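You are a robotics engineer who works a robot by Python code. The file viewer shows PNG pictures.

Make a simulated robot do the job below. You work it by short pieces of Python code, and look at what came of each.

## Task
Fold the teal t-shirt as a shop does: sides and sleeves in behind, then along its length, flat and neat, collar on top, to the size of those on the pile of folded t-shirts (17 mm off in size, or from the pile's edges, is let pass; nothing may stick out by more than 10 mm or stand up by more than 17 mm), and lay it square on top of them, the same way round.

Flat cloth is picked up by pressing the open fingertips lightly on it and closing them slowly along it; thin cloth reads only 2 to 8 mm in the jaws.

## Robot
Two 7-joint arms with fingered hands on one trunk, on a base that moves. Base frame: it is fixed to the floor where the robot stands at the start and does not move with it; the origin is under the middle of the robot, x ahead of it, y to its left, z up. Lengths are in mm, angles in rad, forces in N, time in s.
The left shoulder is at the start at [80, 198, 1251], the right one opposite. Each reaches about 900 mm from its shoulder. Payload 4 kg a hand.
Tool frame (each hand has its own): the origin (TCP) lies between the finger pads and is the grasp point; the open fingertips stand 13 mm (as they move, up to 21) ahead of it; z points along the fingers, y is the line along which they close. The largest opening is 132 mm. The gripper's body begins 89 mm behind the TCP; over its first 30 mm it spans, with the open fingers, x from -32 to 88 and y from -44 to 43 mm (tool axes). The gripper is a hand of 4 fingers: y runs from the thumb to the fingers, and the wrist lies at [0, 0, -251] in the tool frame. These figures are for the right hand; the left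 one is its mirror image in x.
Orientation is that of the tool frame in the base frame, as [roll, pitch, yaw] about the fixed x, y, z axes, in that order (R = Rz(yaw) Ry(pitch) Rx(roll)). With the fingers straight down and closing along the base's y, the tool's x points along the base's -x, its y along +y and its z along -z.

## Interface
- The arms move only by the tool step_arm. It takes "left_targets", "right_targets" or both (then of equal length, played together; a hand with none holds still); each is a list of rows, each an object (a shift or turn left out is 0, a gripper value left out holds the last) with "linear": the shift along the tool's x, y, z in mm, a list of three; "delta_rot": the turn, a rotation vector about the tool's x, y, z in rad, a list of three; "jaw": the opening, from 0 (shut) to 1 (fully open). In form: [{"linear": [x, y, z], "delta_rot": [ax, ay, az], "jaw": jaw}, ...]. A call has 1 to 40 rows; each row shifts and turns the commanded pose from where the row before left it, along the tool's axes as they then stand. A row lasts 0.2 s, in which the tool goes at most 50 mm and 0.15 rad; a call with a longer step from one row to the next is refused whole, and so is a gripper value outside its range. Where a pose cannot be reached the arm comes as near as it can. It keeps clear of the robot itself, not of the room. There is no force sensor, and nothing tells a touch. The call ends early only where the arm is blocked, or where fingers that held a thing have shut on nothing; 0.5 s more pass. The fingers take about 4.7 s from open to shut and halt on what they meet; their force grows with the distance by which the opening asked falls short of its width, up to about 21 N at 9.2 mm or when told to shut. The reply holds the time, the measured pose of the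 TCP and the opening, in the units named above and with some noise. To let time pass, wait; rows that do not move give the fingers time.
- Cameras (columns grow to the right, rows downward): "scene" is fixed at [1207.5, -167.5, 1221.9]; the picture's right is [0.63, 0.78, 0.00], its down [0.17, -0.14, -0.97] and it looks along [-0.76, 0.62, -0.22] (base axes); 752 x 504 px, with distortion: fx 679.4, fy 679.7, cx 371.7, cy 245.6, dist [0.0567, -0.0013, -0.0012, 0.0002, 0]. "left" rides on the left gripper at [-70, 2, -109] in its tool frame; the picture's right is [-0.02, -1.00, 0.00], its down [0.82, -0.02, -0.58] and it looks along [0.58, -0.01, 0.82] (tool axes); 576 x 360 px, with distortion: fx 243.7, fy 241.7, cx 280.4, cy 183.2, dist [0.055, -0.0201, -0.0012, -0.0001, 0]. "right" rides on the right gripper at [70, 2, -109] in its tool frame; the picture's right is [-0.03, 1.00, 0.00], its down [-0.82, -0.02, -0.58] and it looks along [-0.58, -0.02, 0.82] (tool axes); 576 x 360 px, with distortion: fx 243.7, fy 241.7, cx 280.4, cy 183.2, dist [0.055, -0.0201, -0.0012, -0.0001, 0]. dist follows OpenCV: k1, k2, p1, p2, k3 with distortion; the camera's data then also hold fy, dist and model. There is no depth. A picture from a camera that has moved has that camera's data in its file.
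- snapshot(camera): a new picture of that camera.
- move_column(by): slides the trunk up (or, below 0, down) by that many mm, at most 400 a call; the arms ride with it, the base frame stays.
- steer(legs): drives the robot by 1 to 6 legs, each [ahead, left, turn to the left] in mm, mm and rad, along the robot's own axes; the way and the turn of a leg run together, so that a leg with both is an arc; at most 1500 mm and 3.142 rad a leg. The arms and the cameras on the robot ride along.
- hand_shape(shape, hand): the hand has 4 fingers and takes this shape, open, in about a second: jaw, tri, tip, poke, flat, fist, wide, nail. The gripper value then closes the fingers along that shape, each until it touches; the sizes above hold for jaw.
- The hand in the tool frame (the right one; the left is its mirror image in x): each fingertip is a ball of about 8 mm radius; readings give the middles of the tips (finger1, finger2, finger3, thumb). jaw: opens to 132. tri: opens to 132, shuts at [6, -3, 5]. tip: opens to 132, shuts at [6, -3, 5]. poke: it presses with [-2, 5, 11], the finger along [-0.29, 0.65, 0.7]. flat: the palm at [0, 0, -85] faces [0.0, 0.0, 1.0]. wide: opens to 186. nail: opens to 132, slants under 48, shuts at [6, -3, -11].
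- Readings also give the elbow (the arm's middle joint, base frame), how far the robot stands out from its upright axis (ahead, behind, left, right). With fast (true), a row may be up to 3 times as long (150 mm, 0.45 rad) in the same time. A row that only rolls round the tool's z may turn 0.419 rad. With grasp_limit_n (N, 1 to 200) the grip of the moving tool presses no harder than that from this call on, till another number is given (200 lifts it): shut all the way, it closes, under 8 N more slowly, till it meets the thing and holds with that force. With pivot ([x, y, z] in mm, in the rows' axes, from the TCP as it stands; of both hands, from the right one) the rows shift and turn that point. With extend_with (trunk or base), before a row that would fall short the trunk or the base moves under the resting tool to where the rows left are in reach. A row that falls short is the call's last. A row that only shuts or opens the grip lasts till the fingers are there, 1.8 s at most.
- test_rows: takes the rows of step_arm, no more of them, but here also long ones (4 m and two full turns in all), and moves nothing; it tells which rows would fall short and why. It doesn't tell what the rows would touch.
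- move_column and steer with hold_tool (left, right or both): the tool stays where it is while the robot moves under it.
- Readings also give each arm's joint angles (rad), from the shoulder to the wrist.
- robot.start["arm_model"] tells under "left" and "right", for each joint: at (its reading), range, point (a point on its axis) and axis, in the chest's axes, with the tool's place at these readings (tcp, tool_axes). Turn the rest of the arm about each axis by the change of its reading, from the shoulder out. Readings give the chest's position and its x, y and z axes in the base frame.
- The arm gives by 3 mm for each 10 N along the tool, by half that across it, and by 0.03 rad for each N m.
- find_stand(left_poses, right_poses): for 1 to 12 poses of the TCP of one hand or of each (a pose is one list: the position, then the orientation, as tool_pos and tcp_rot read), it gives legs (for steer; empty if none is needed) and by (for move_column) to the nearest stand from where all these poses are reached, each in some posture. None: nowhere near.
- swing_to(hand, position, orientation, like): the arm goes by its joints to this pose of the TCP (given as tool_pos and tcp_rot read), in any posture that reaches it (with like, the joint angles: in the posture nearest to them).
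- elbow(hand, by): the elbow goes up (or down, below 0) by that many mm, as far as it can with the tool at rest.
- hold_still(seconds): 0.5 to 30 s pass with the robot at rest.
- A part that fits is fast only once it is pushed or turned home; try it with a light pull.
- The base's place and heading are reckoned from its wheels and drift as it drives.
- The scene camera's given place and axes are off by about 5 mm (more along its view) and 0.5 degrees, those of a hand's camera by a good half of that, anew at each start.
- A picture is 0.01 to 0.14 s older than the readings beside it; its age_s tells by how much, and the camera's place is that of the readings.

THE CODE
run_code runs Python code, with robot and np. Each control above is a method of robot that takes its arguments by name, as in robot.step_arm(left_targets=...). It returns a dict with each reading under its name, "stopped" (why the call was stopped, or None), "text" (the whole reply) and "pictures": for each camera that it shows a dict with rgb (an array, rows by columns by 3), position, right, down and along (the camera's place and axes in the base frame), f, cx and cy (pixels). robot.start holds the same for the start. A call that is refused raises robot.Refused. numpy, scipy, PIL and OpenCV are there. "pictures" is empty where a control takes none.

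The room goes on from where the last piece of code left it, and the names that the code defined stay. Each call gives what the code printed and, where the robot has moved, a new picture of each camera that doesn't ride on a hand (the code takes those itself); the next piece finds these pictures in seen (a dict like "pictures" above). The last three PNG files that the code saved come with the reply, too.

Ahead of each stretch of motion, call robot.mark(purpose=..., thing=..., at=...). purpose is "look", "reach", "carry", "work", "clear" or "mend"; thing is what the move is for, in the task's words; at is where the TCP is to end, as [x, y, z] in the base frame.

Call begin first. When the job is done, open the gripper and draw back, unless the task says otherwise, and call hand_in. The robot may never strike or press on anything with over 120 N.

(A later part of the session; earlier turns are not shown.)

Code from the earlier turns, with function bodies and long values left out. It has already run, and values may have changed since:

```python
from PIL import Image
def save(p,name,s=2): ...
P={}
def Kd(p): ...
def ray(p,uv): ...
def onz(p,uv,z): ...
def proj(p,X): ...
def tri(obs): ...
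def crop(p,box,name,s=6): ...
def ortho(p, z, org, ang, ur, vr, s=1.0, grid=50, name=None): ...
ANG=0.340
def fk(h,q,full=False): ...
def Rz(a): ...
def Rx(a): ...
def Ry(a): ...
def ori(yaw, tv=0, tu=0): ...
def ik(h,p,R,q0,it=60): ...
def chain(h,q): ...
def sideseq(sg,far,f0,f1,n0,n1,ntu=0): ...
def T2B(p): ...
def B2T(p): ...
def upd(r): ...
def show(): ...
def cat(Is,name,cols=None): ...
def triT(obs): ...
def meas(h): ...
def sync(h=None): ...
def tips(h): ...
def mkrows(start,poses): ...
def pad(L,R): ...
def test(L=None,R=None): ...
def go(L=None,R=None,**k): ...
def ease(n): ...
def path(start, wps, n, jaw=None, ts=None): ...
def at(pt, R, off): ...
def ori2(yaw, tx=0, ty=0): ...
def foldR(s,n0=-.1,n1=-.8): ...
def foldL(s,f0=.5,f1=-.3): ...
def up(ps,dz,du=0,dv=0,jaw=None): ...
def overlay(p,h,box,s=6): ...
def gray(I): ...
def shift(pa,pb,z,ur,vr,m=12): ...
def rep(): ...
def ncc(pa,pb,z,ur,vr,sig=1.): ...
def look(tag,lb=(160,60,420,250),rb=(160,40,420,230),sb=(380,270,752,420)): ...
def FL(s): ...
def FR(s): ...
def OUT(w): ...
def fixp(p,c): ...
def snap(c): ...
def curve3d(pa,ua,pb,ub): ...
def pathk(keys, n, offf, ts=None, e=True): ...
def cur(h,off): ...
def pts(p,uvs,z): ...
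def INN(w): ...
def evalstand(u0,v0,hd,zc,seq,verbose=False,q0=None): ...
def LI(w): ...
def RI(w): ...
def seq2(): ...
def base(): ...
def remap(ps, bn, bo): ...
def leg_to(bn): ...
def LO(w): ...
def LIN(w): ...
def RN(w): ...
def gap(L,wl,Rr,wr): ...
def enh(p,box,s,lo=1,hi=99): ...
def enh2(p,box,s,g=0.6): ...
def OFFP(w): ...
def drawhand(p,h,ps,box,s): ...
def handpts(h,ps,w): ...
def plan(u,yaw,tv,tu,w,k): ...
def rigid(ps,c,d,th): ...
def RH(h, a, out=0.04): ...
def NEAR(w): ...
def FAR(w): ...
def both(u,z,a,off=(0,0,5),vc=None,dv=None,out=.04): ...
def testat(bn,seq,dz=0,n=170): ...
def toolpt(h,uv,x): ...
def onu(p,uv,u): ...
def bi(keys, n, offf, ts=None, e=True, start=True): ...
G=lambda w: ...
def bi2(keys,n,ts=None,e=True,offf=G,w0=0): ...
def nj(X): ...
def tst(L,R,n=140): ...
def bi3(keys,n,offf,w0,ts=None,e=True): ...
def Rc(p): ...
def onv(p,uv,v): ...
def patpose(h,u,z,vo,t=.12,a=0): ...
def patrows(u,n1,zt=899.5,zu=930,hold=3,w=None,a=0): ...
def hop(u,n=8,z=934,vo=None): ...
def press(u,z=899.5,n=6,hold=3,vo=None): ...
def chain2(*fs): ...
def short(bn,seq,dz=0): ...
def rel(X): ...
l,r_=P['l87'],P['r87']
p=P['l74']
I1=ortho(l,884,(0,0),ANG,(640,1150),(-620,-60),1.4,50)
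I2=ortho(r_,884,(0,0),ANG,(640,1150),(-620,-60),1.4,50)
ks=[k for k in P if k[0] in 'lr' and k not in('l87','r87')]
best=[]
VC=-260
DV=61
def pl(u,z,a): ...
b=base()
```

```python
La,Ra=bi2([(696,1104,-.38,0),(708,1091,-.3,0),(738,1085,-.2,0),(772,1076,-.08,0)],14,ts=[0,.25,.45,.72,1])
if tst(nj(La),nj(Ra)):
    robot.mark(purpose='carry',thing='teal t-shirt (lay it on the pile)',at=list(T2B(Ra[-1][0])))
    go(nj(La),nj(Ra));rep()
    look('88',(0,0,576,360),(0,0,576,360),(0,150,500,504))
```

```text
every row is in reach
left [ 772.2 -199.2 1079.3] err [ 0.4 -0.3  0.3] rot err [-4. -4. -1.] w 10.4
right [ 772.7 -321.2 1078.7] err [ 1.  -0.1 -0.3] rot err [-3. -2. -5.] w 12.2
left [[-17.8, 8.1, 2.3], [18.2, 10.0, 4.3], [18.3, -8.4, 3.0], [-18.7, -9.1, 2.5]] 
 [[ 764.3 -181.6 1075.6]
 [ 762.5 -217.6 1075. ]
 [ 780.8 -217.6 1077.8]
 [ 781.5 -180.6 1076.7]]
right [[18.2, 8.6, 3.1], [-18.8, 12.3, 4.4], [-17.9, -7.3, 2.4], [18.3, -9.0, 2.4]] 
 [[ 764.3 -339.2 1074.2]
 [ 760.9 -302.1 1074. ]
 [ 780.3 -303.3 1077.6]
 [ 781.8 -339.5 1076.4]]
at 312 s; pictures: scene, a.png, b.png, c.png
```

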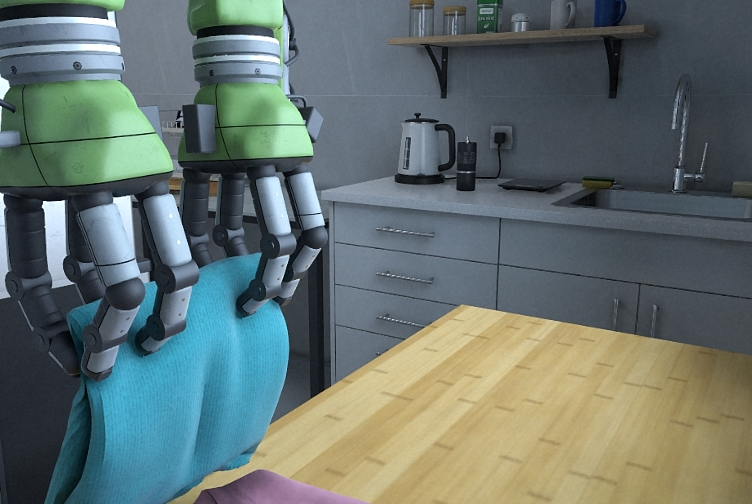

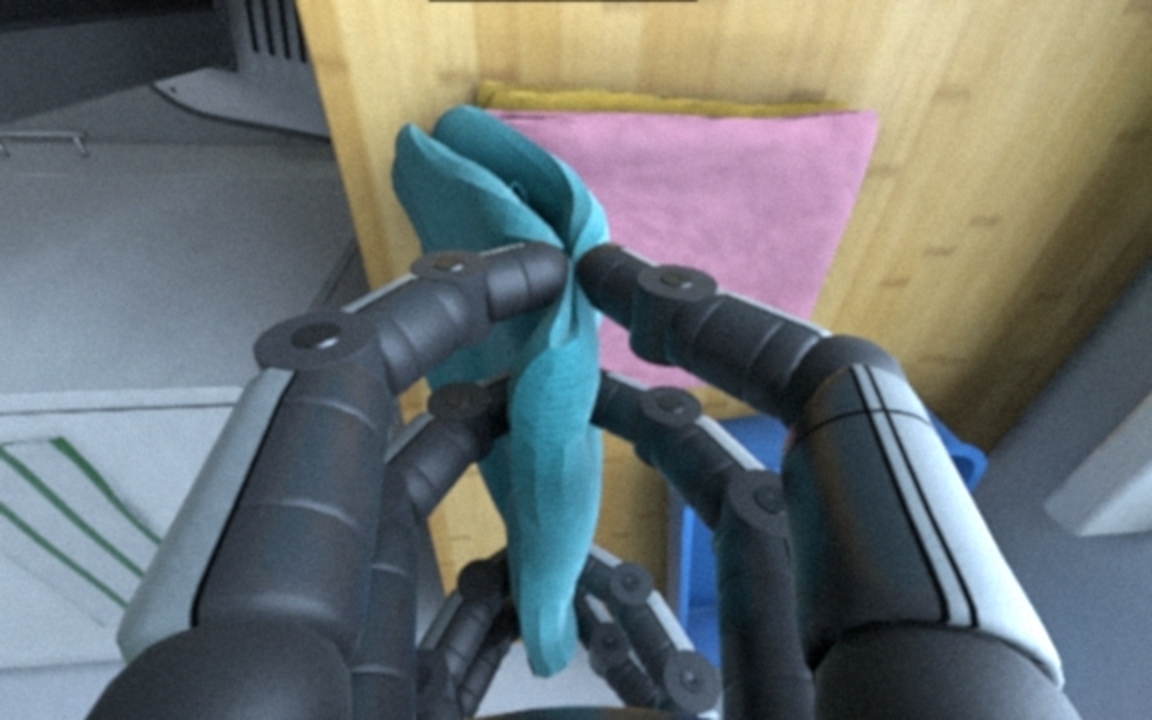

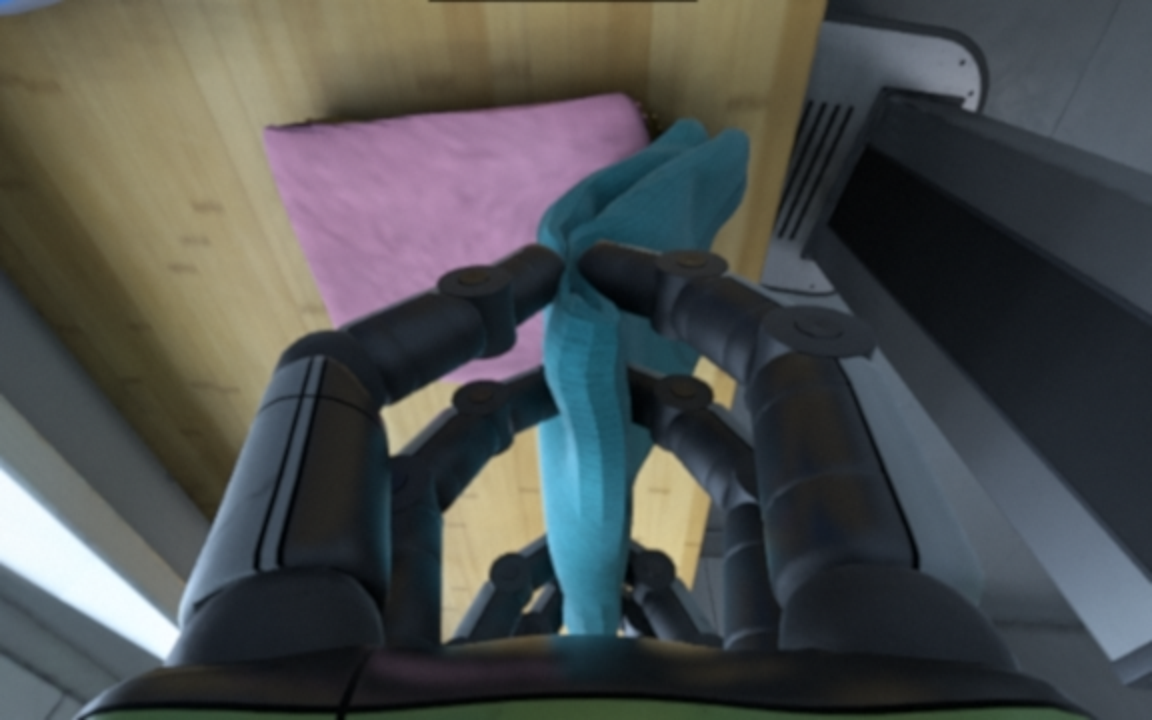

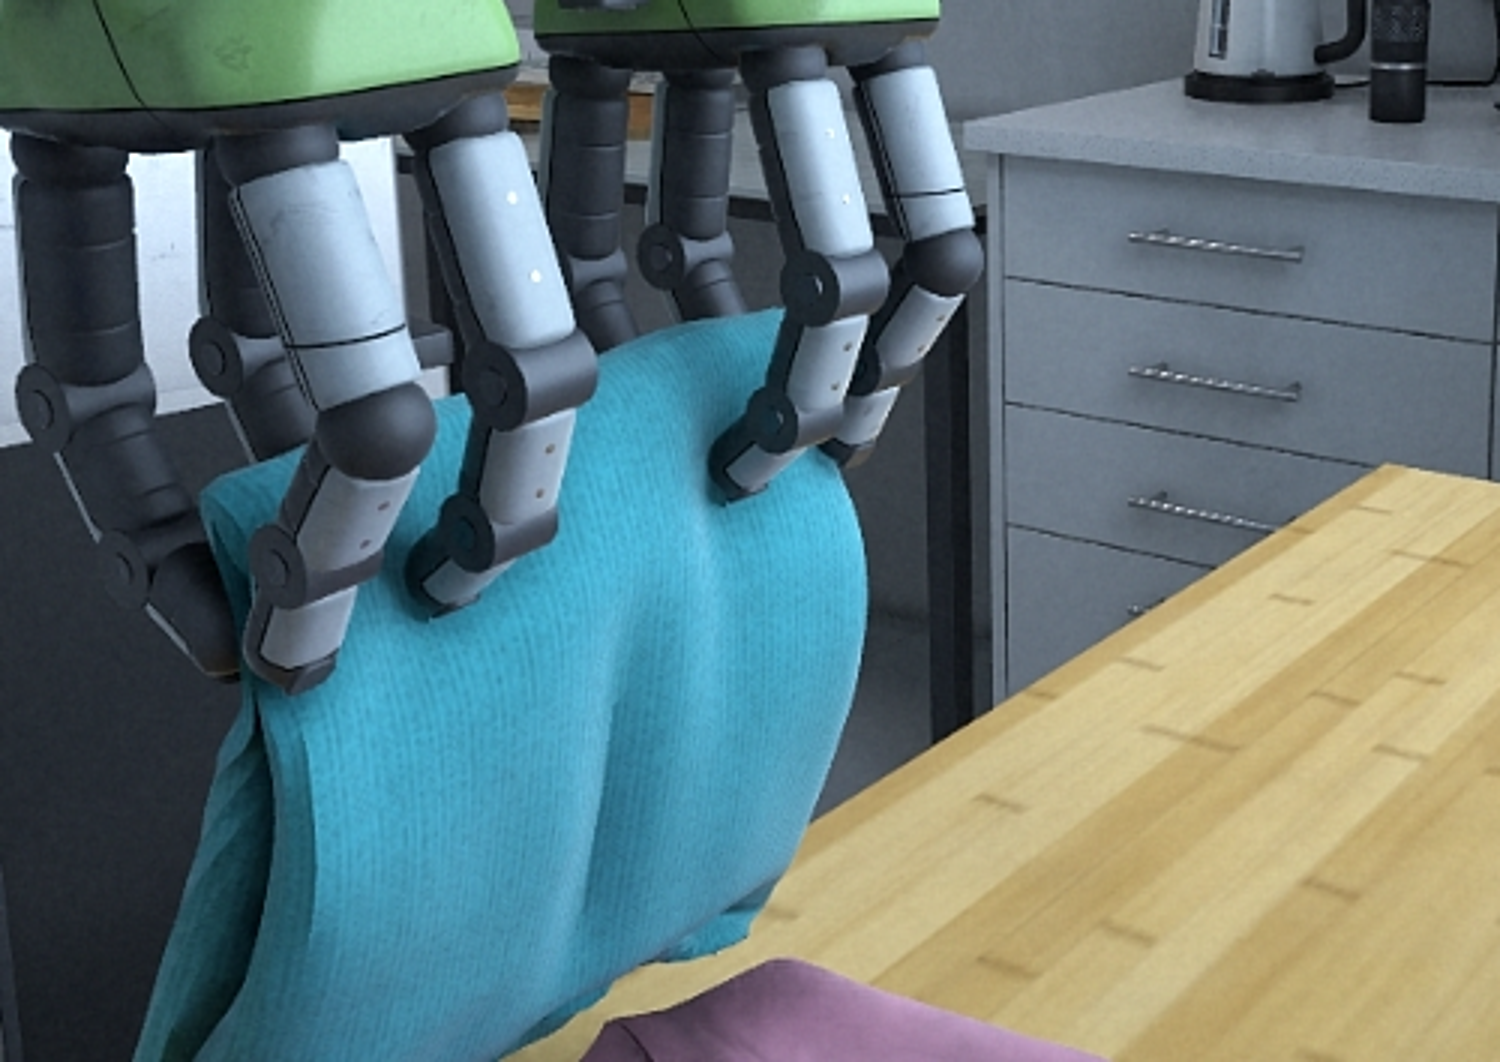

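```python
l,r_,s=P['l88'],P['r88'],P['s88']
print('hem left',triT([(l,(232,53)),(s,(249,462))]))
I1=ortho(l,924,(0,0),ANG,(660,980),(-390,-130),2.6,20);I2=ortho(r_,924,(0,0),ANG,(660,980),(-390,-130),2.6,20)
cat([I1,I2],'a.png',2)
crop(s,(40,400,340,504),'b.png',5)
cat([enh2(l,(185,35,315,135),7,.7),enh2(r_,(260,35,390,135),7,.7)],'c.png',2)
```

```text
hem left (array([ 733.3, -174.3,  920.4]), [4.7, 4.7])
at 312 s; pictures: a.png, b.png, c.png
```

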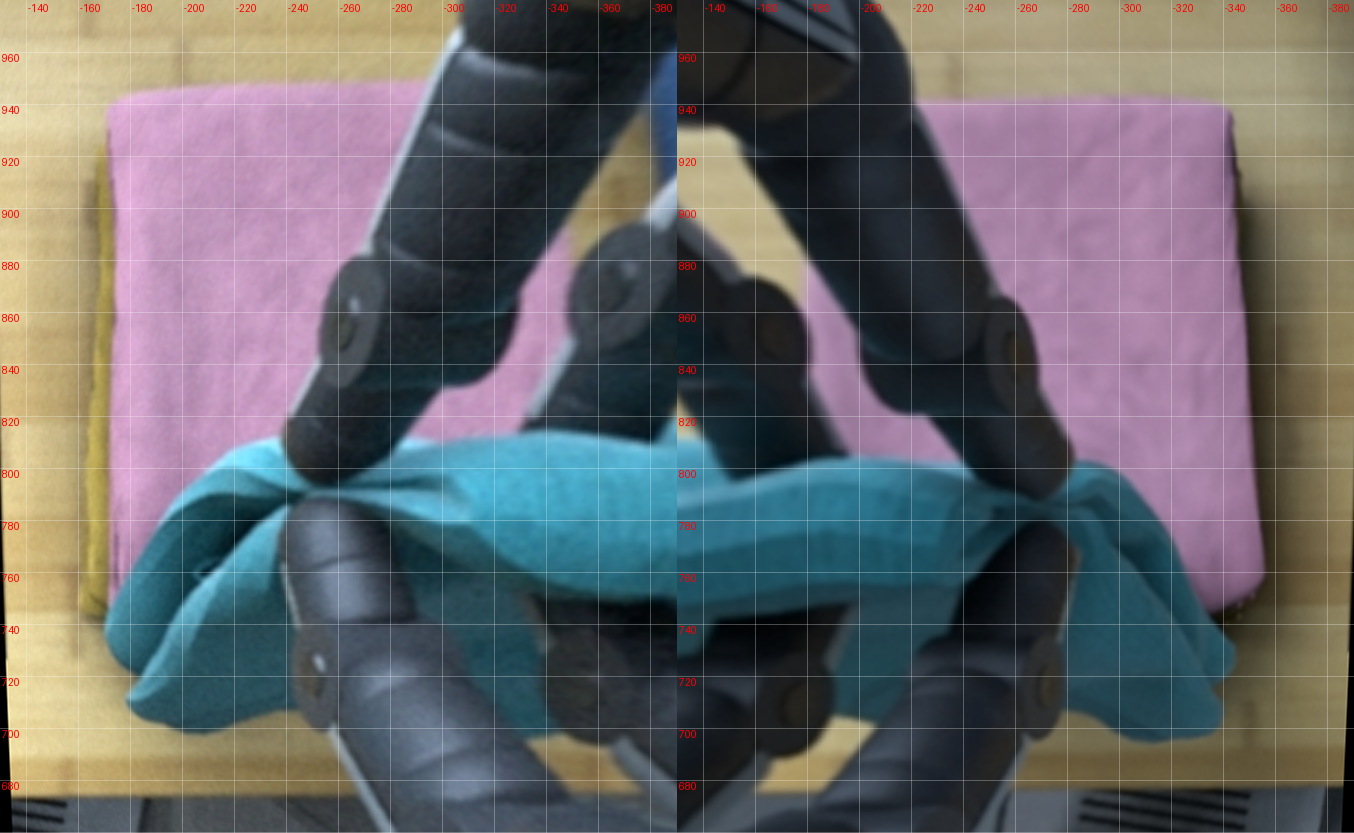

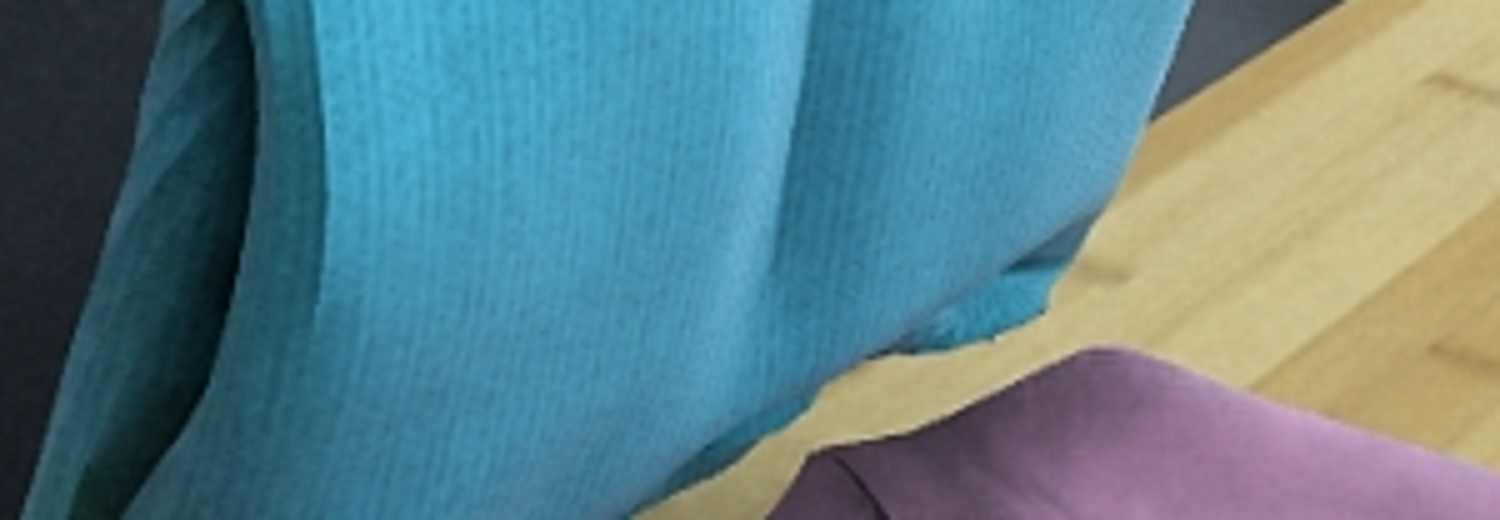

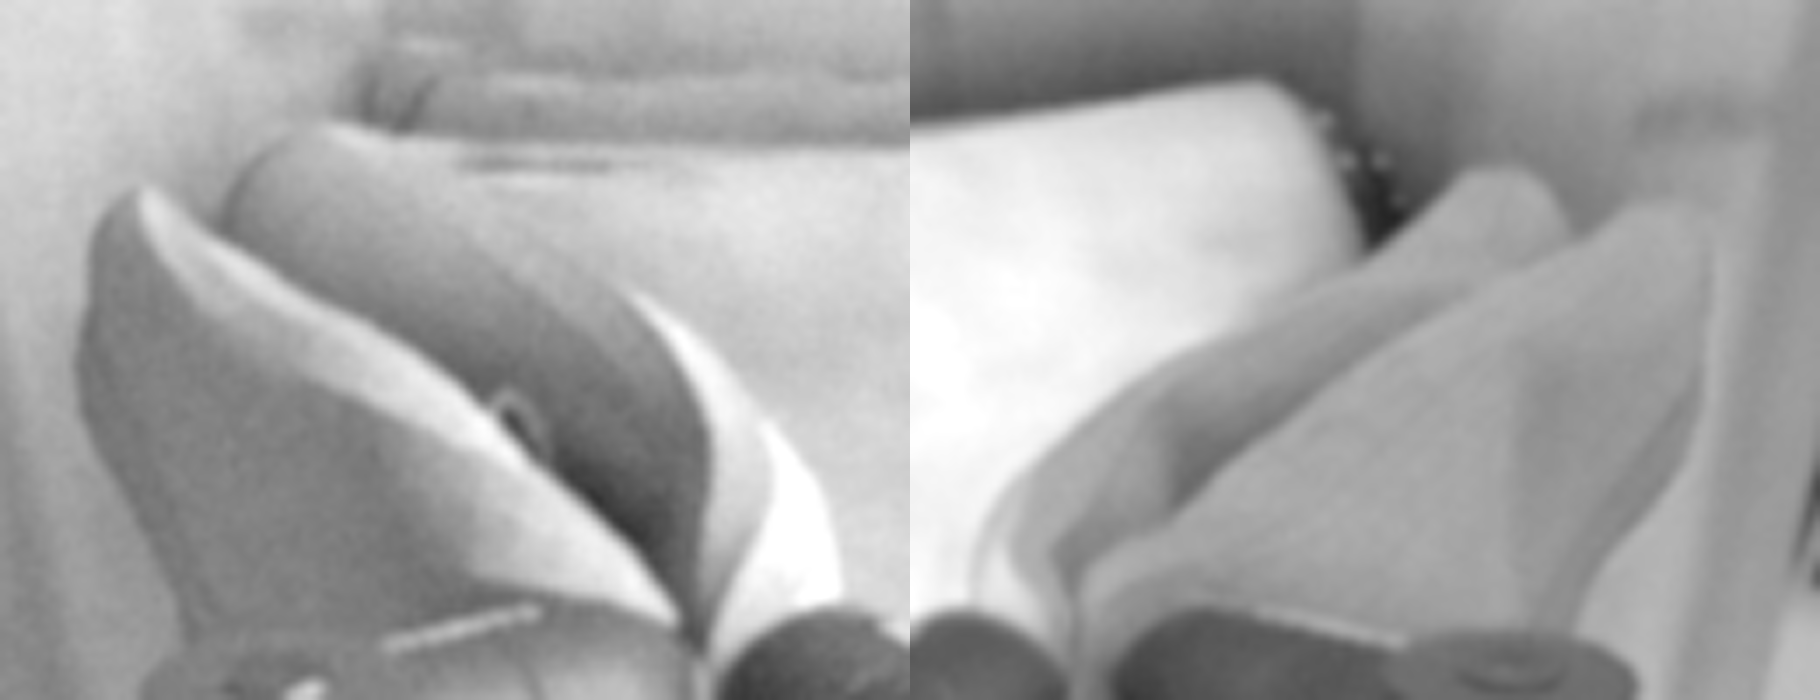

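```python
La,Ra=bi2([(825,1047,.12,0),(868,1003,.36,0),(890,968,.55,0)],14,ts=[0,.38,.73,1])
if tst(nj(La),nj(Ra)):
    robot.mark(purpose='carry',thing='teal t-shirt (lay it on the pile)',at=list(T2B(Ra[-1][0])))
    go(nj(La),nj(Ra));rep()
    look('89',(0,0,576,360),(0,0,576,360),(0,300,500,504))
    l,r_,s=P['l89'],P['r89'],P['s89']
    cat([Image.open('a.png'),Image.open('b.png')],'b.png',1)
    I1=ortho(l,940,(0,0),ANG,(660,980),(-390,-130),2.6,20);I2=ortho(r_,940,(0,0),ANG,(660,980),(-390,-130),2.6,20)
    cat([I1,I2],'a.png',2)
```

```text
every row is in reach
left [ 891.9 -199.2  969.9] err [ 0.3 -0.3 -0.7] rot err [ 0. -0.  4.] w 9.6
right [ 892.7 -321.   970.6] err [1.1 0.1 0. ] rot err [ 2. -0.  2.] w 11.1
left [[-17.5, 7.4, 4.1], [17.9, 9.9, 5.3], [18.7, -7.6, 3.3], [-19.3, -7.5, 3.0]] 
 [[ 883.4 -181.8  969.6]
 [ 880.8 -217.1  971.3]
 [ 896.7 -218.2  963.9]
 [ 896.7 -180.2  962.7]]
right [[18.3, 10.4, 2.8], [-18.8, 12.3, 4.4], [-18.4, -6.1, 1.7], [17.9, -7.8, 3.4]] 
 [[ 882.4 -339.4  972.9]
 [ 879.8 -302.3  974.1]
 [ 896.9 -302.4  966.7]
 [ 897.6 -338.5  962.9]]
at 317 s; pictures: scene, c.png, b.png, a.png
```

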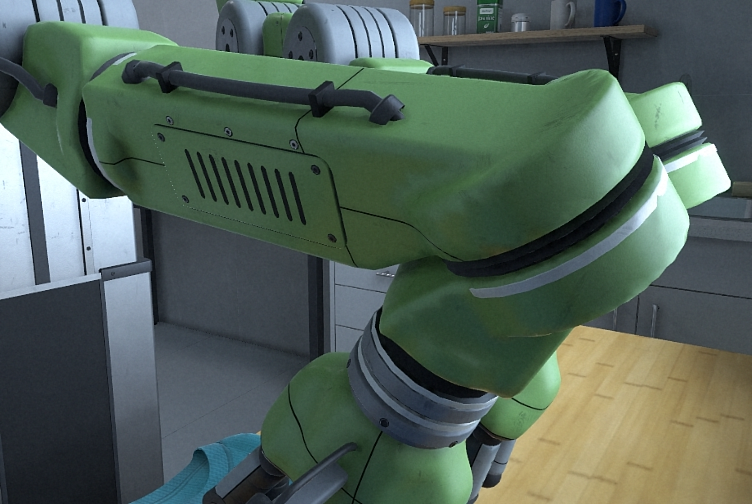

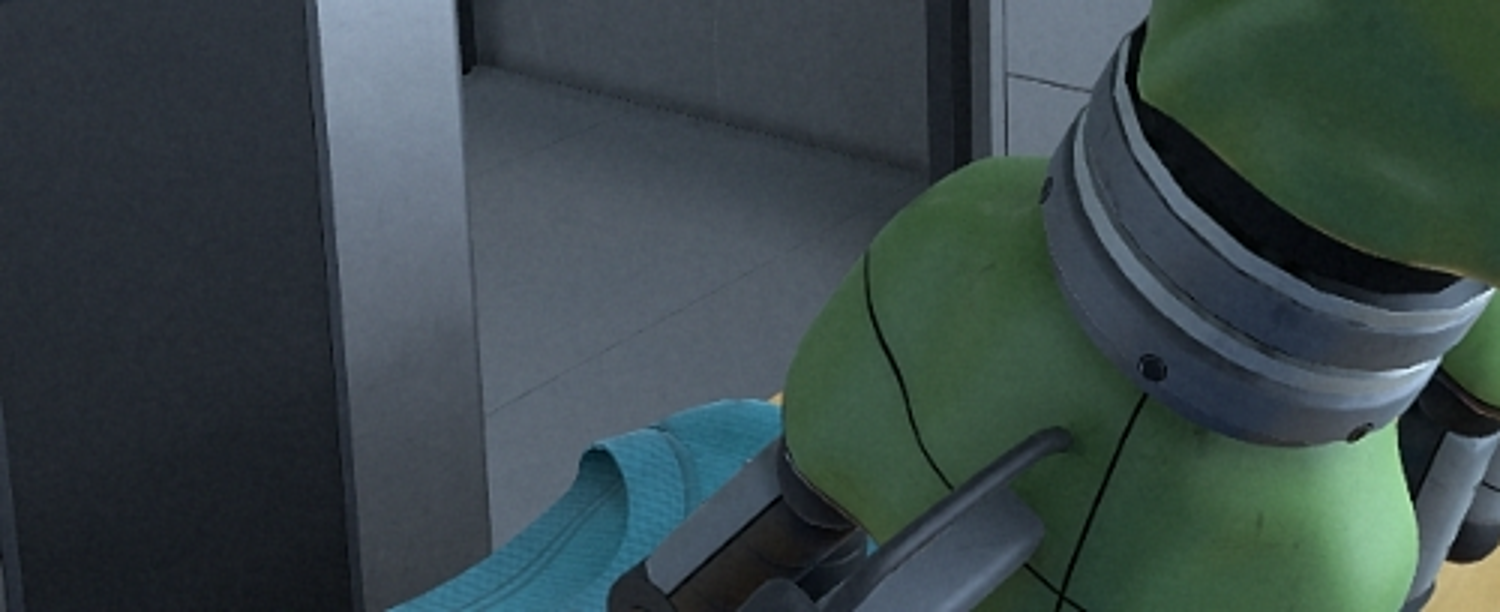

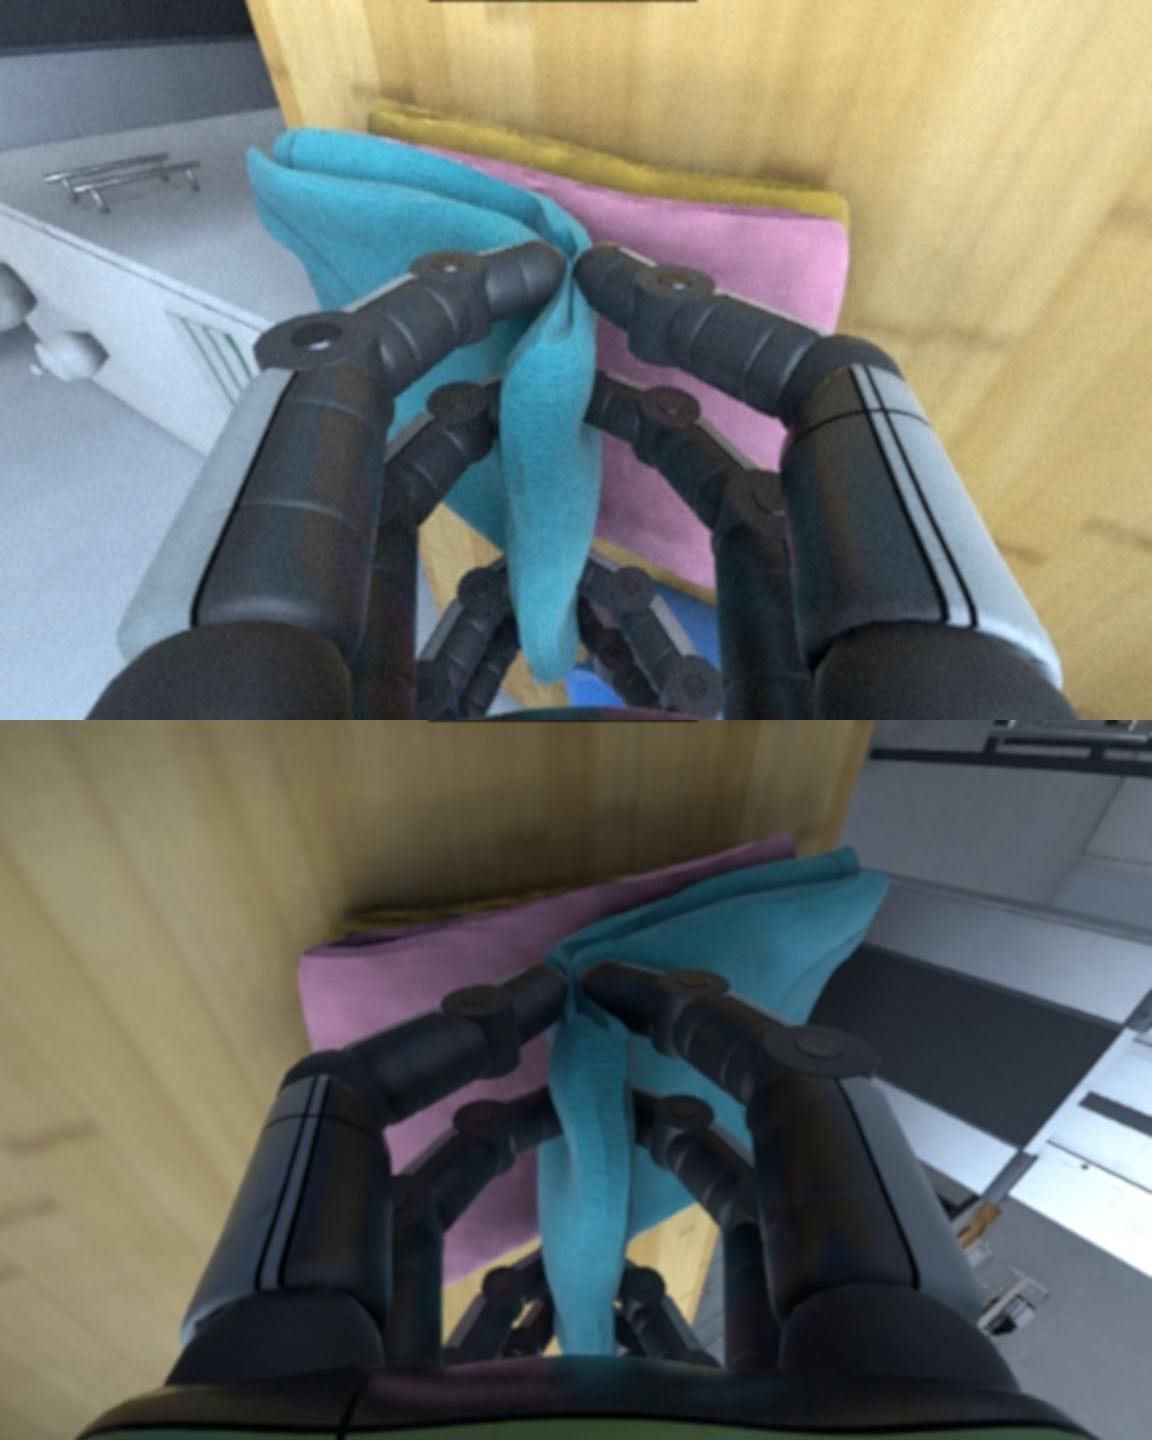

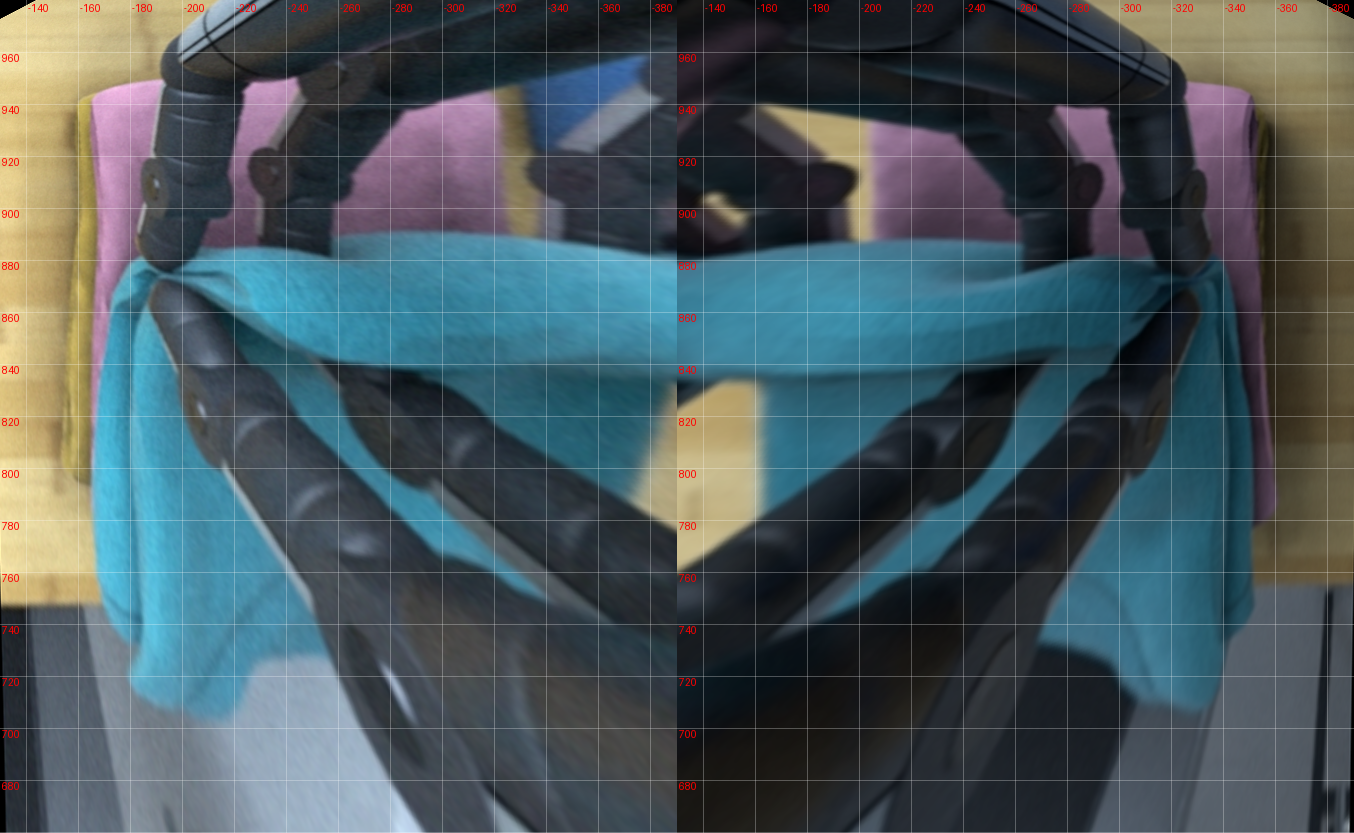

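```python
crop(l,(110,40,250,170),'a.png',8);crop(r_,(340,40,470,170),'b.png',8);crop(s,(120,410,300,504),'c.png',8)
# offset of the scene camera against this stand, from the pink shirt's left shoulder corner and the fingertips
print('pink corner',triT([(P['l87'],(190+287/6,20+175/6)),(P['l89'],(187,66))]))
print('tip',triT([(l,(134,115)),(s,(194,451))]),'shoulder',triT([(l,(125,75)),(s,(246,433))]))
for uv in((141,68),(125,75),(134,115)):print(uv,[(z,np.round(pts(l,[uv],z)[0]).tolist()) for z in(935,945,955)])
for uv in((428,65),(444,78),(396,57)):print(uv,[(z,np.round(pts(r_,[uv],z)[0]).tolist()) for z in(915,925,935,945,955)])
```

```text
pink corner (array([ 749.2, -177.1,  901. ]), [0.6, 0.6])
tip (array([ 709.9, -216.8,  943.2]), [1.6, 1.6]) shoulder (array([ 728.8, -178.2,  946.9]), [0.6, 0.6])
(141, 68) [(935, [735.0, -174.0]), (945, [752.0, -170.0]), (955, [768.0, -167.0])]
(125, 75) [(935, [708.0, -184.0]), (945, [726.0, -179.0]), (955, [745.0, -174.0])]
(134, 115) [(935, [697.0, -222.0]), (945, [717.0, -215.0]), (955, [736.0, -207.0])]
(428, 65) [(915, [697.0, -340.0]), (925, [715.0, -344.0]), (935, [732.0, -347.0]), (945, [749.0, -351.0]), (955, [767.0, -355.0])]
(444, 78) [(915, [660.0, -323.0]), (925, [680.0, -328.0]), (935, [700.0, -333.0]), (945, [720.0, -338.0]), (955, [740.0, -343.0])]
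(396, 57) [(915, [748.0, -352.0]), (925, [761.0, -355.0]), (935, [775.0, -358.0]), (945, [789.0, -361.0]), (955, [803.0, -364.0])]
at 317 s; pictures: a.png, b.png, c.png
```

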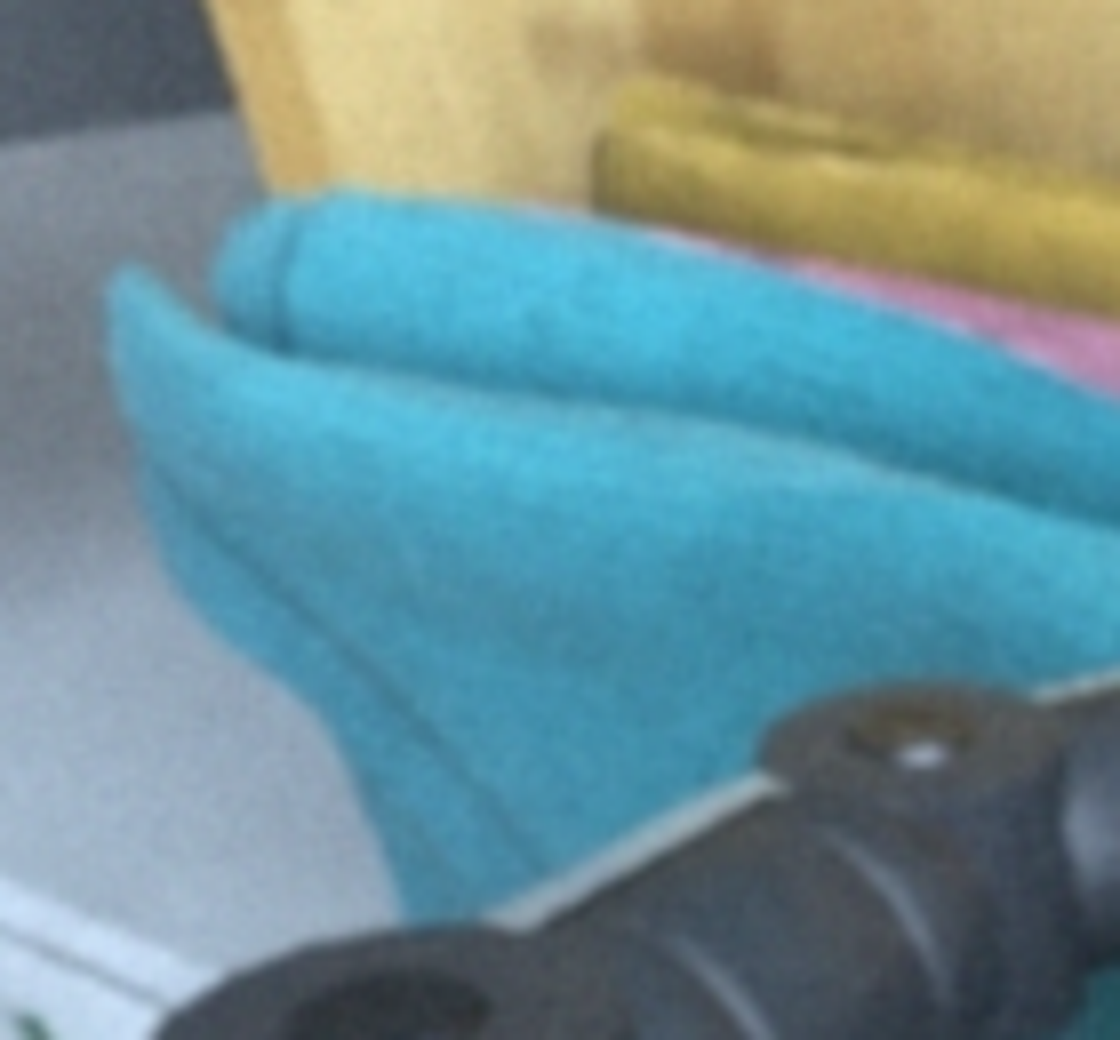

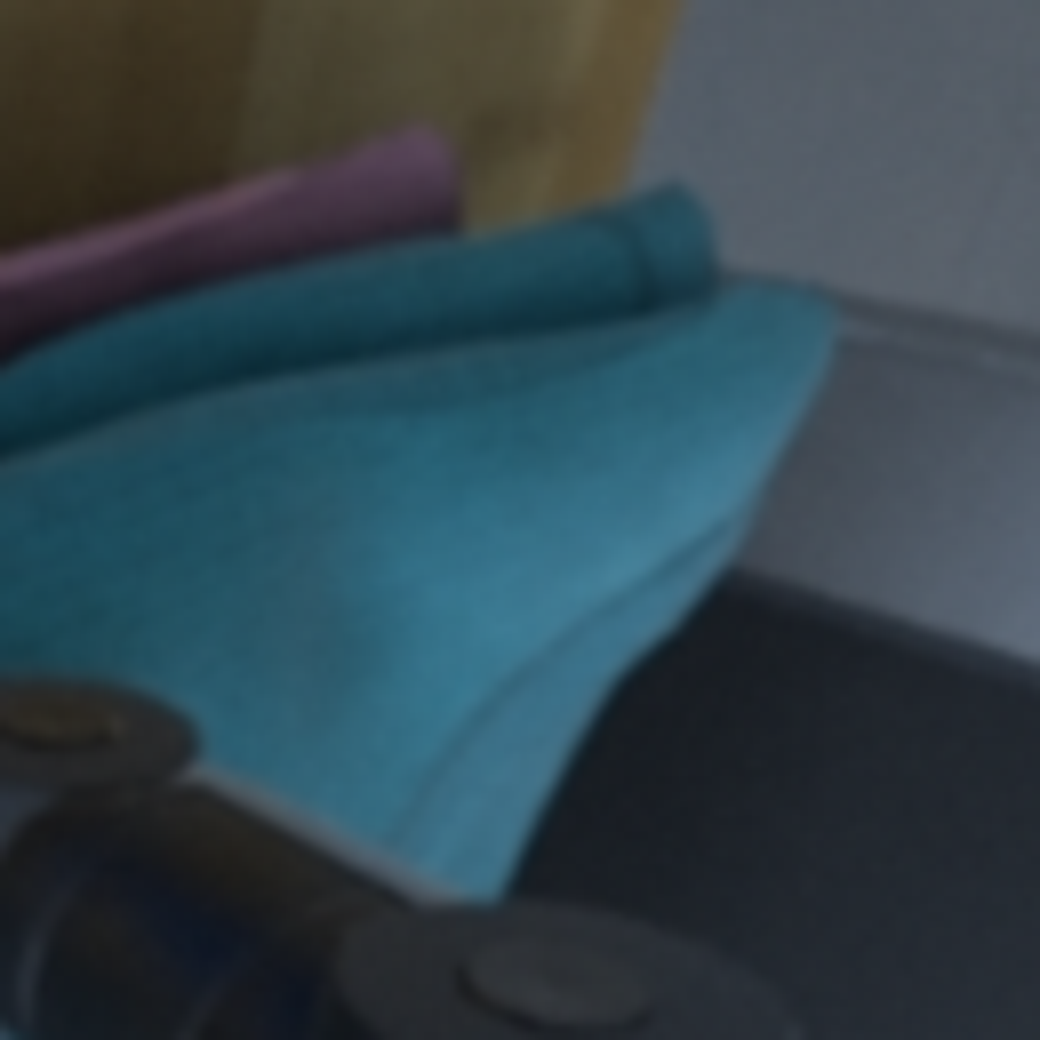

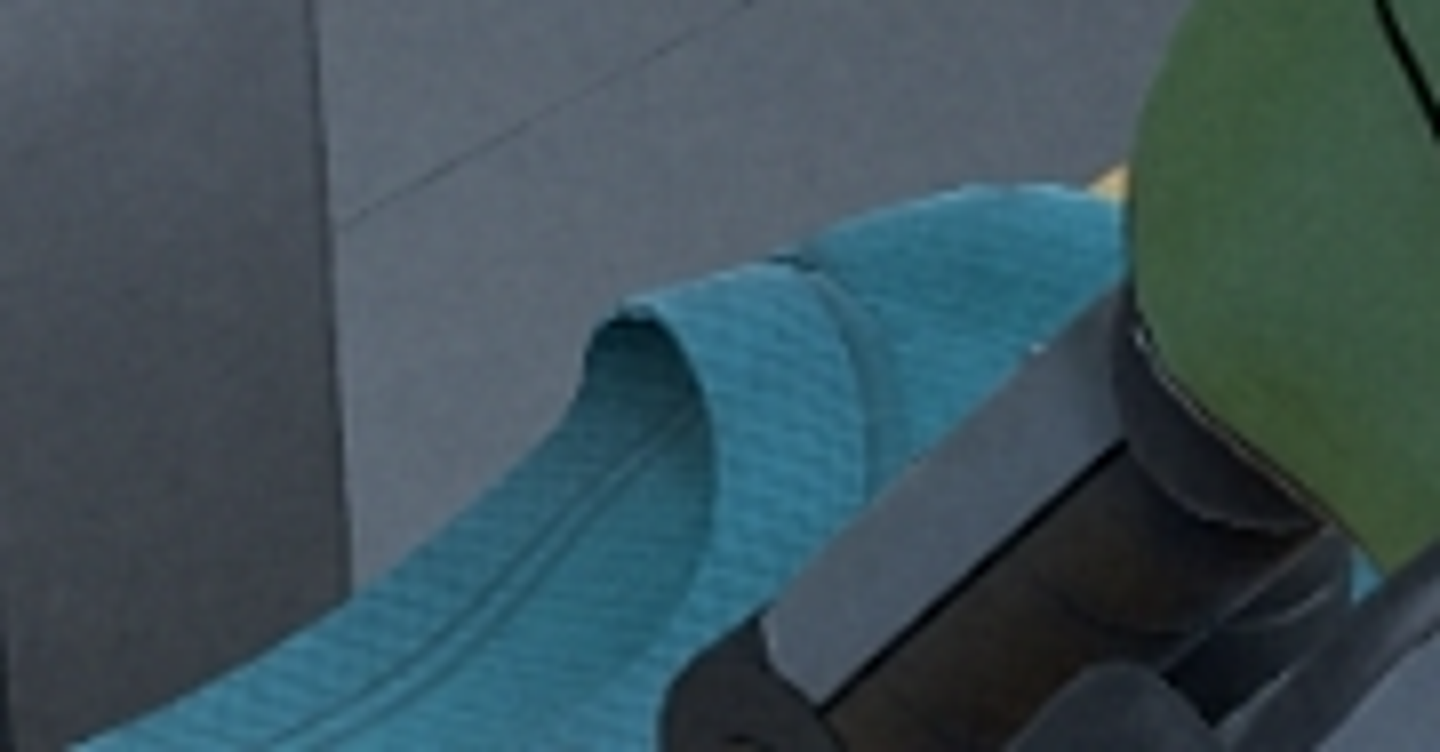

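```python
VC=-261
La,Ra=bi2([(900,960,.6,0),(904,951,.62,0)],6)
if tst(nj(La),nj(Ra)):
    robot.mark(purpose='carry',thing='teal t-shirt (lay it on the pile)',at=list(T2B(Ra[-1][0])))
    go(nj(La),nj(Ra));rep()
    look('90',(0,0,576,360),(0,0,576,360),(120,410,300,504))
    l,r_,s=P['l90'],P['r90'],P['s90']
```

```text
every row is in reach
left [ 906.  -200.4  953.5] err [ 0.3 -0.5  0.1] rot err [ 2. -2.  1.] w 9.6
right [ 906.2 -321.7  953.4] err [ 0.4  0.4 -0. ] rot err [-3. -0. -1.] w 11.1
left [[-17.5, 7.4, 4.1], [17.9, 9.9, 5.3], [18.7, -7.6, 3.3], [-19.3, -7.5, 3.0]] 
 [[ 897.6 -182.9  953.8]
 [ 894.9 -218.3  955.6]
 [ 910.3 -219.4  947.1]
 [ 910.4 -181.4  946. ]]
right [[18.3, 10.4, 2.8], [-18.8, 12.3, 4.4], [-18.4, -6.1, 1.7], [17.9, -7.8, 3.4]] 
 [[ 896.1 -340.1  956.5]
 [ 893.6 -303.   957.7]
 [ 910.2 -303.2  949.2]
 [ 910.5 -339.3  945.4]]
at 319 s; pictures: scene, a.png, b.png, c.png
```

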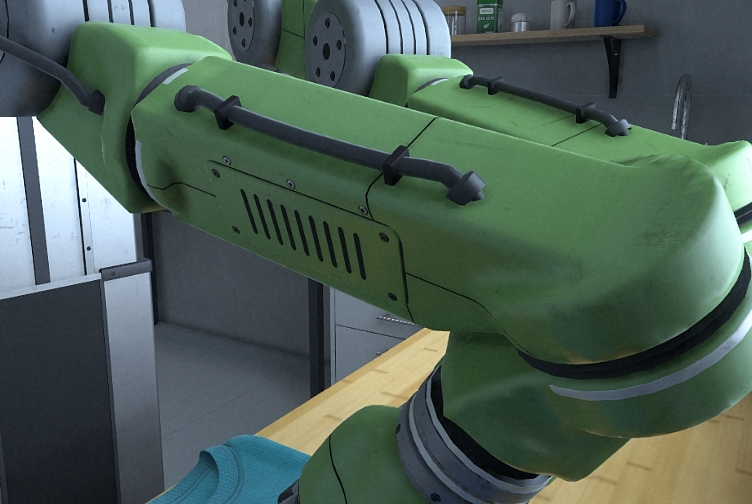

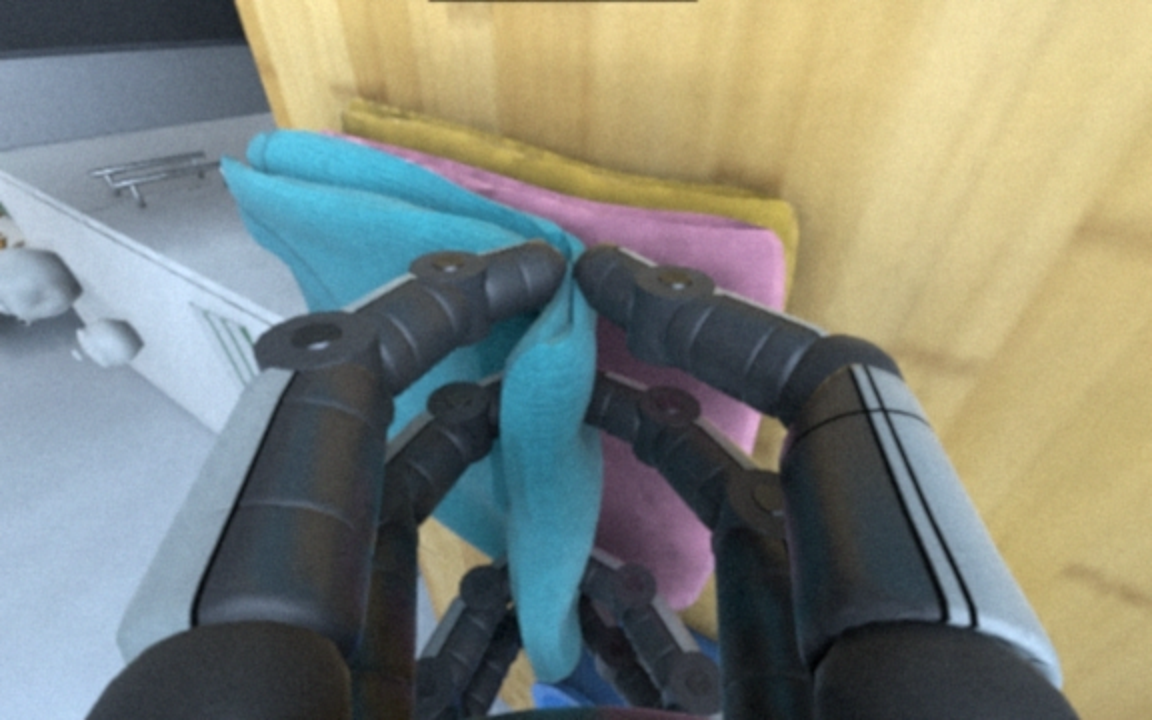

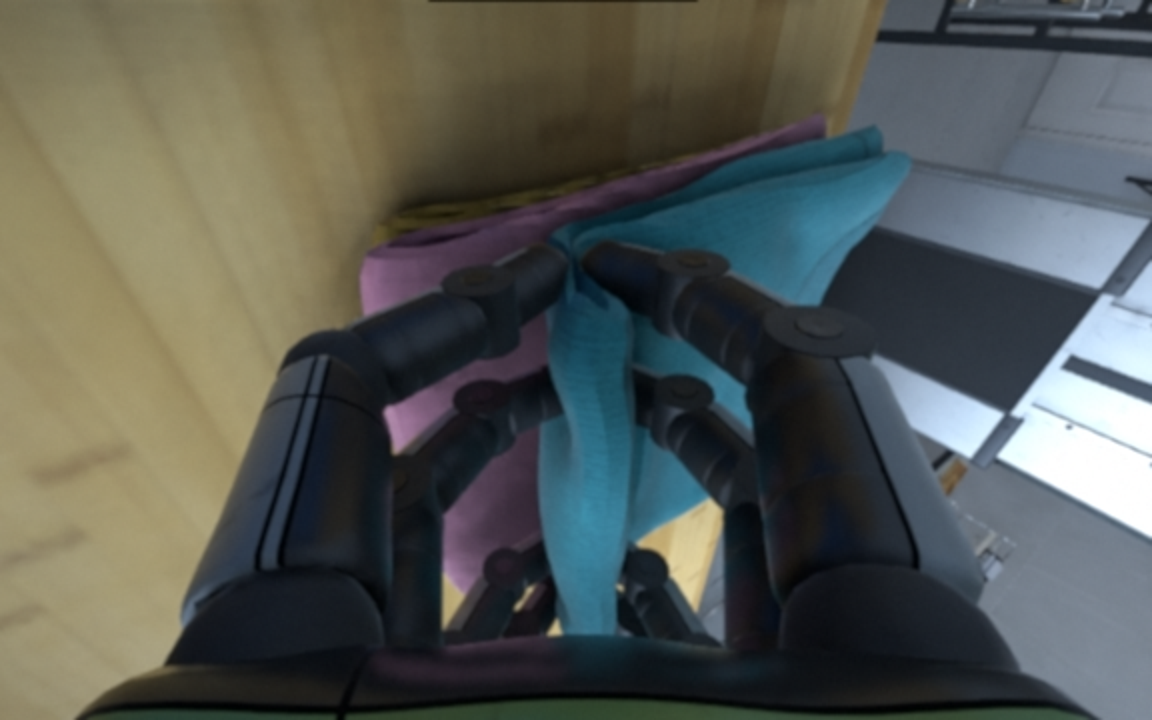

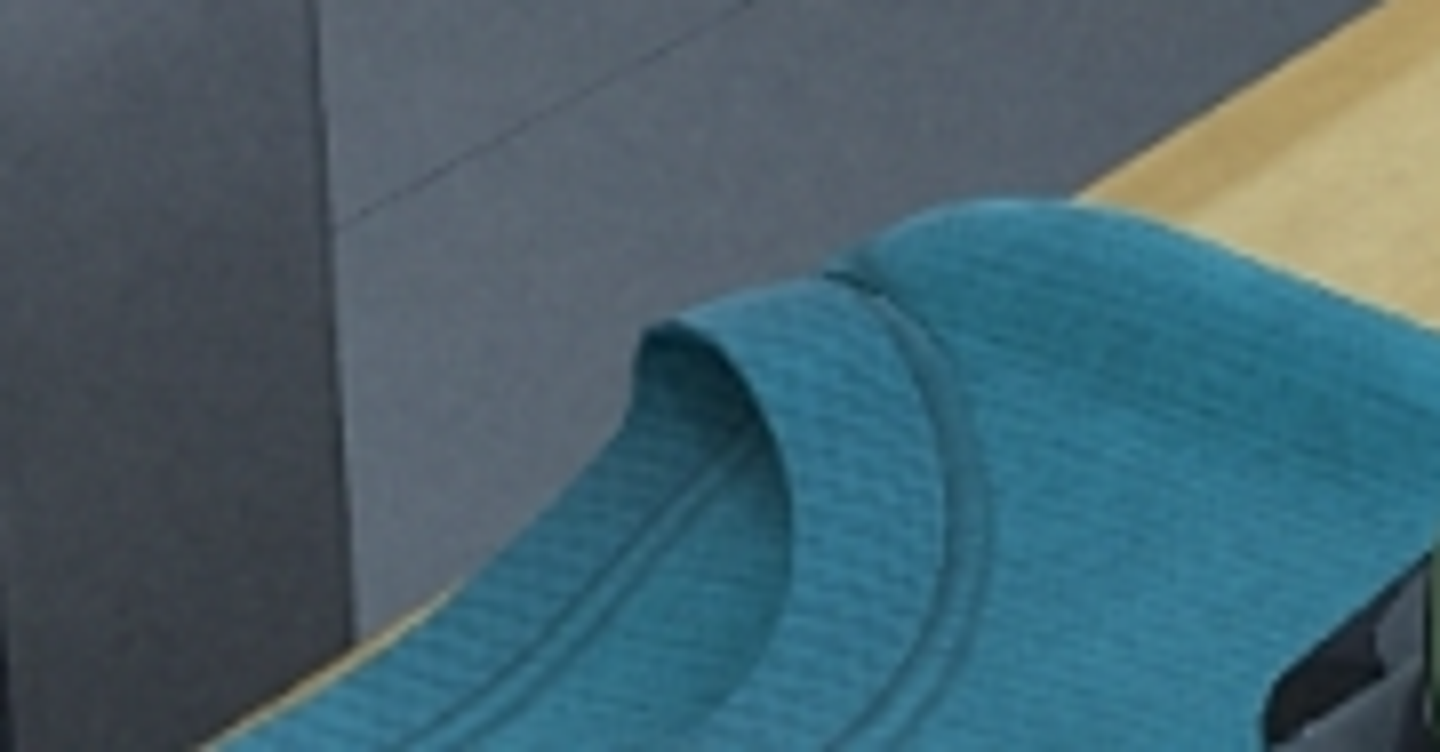

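```python
rep()
```

```text
left [[-17.5, 7.4, 4.1], [17.9, 9.9, 5.3], [18.7, -7.6, 3.3], [-19.3, -7.5, 3.0]] 
 [[ 897.6 -182.9  953.8]
 [ 894.9 -218.3  955.6]
 [ 910.3 -219.4  947.1]
 [ 910.4 -181.4  946. ]]
right [[18.3, 10.4, 2.8], [-18.8, 12.3, 4.4], [-18.4, -6.1, 1.7], [17.9, -7.8, 3.4]] 
 [[ 896.1 -340.1  956.5]
 [ 893.6 -303.   957.7]
 [ 910.2 -303.2  949.2]
 [ 910.5 -339.3  945.4]]
at 319 s; pictures: none, as the robot has not moved
```

```python
look('91',(0,0,576,360),(0,0,576,360),(100,340,452,504))
```

```text
at 319 s; pictures: a.png, b.png, c.png
```

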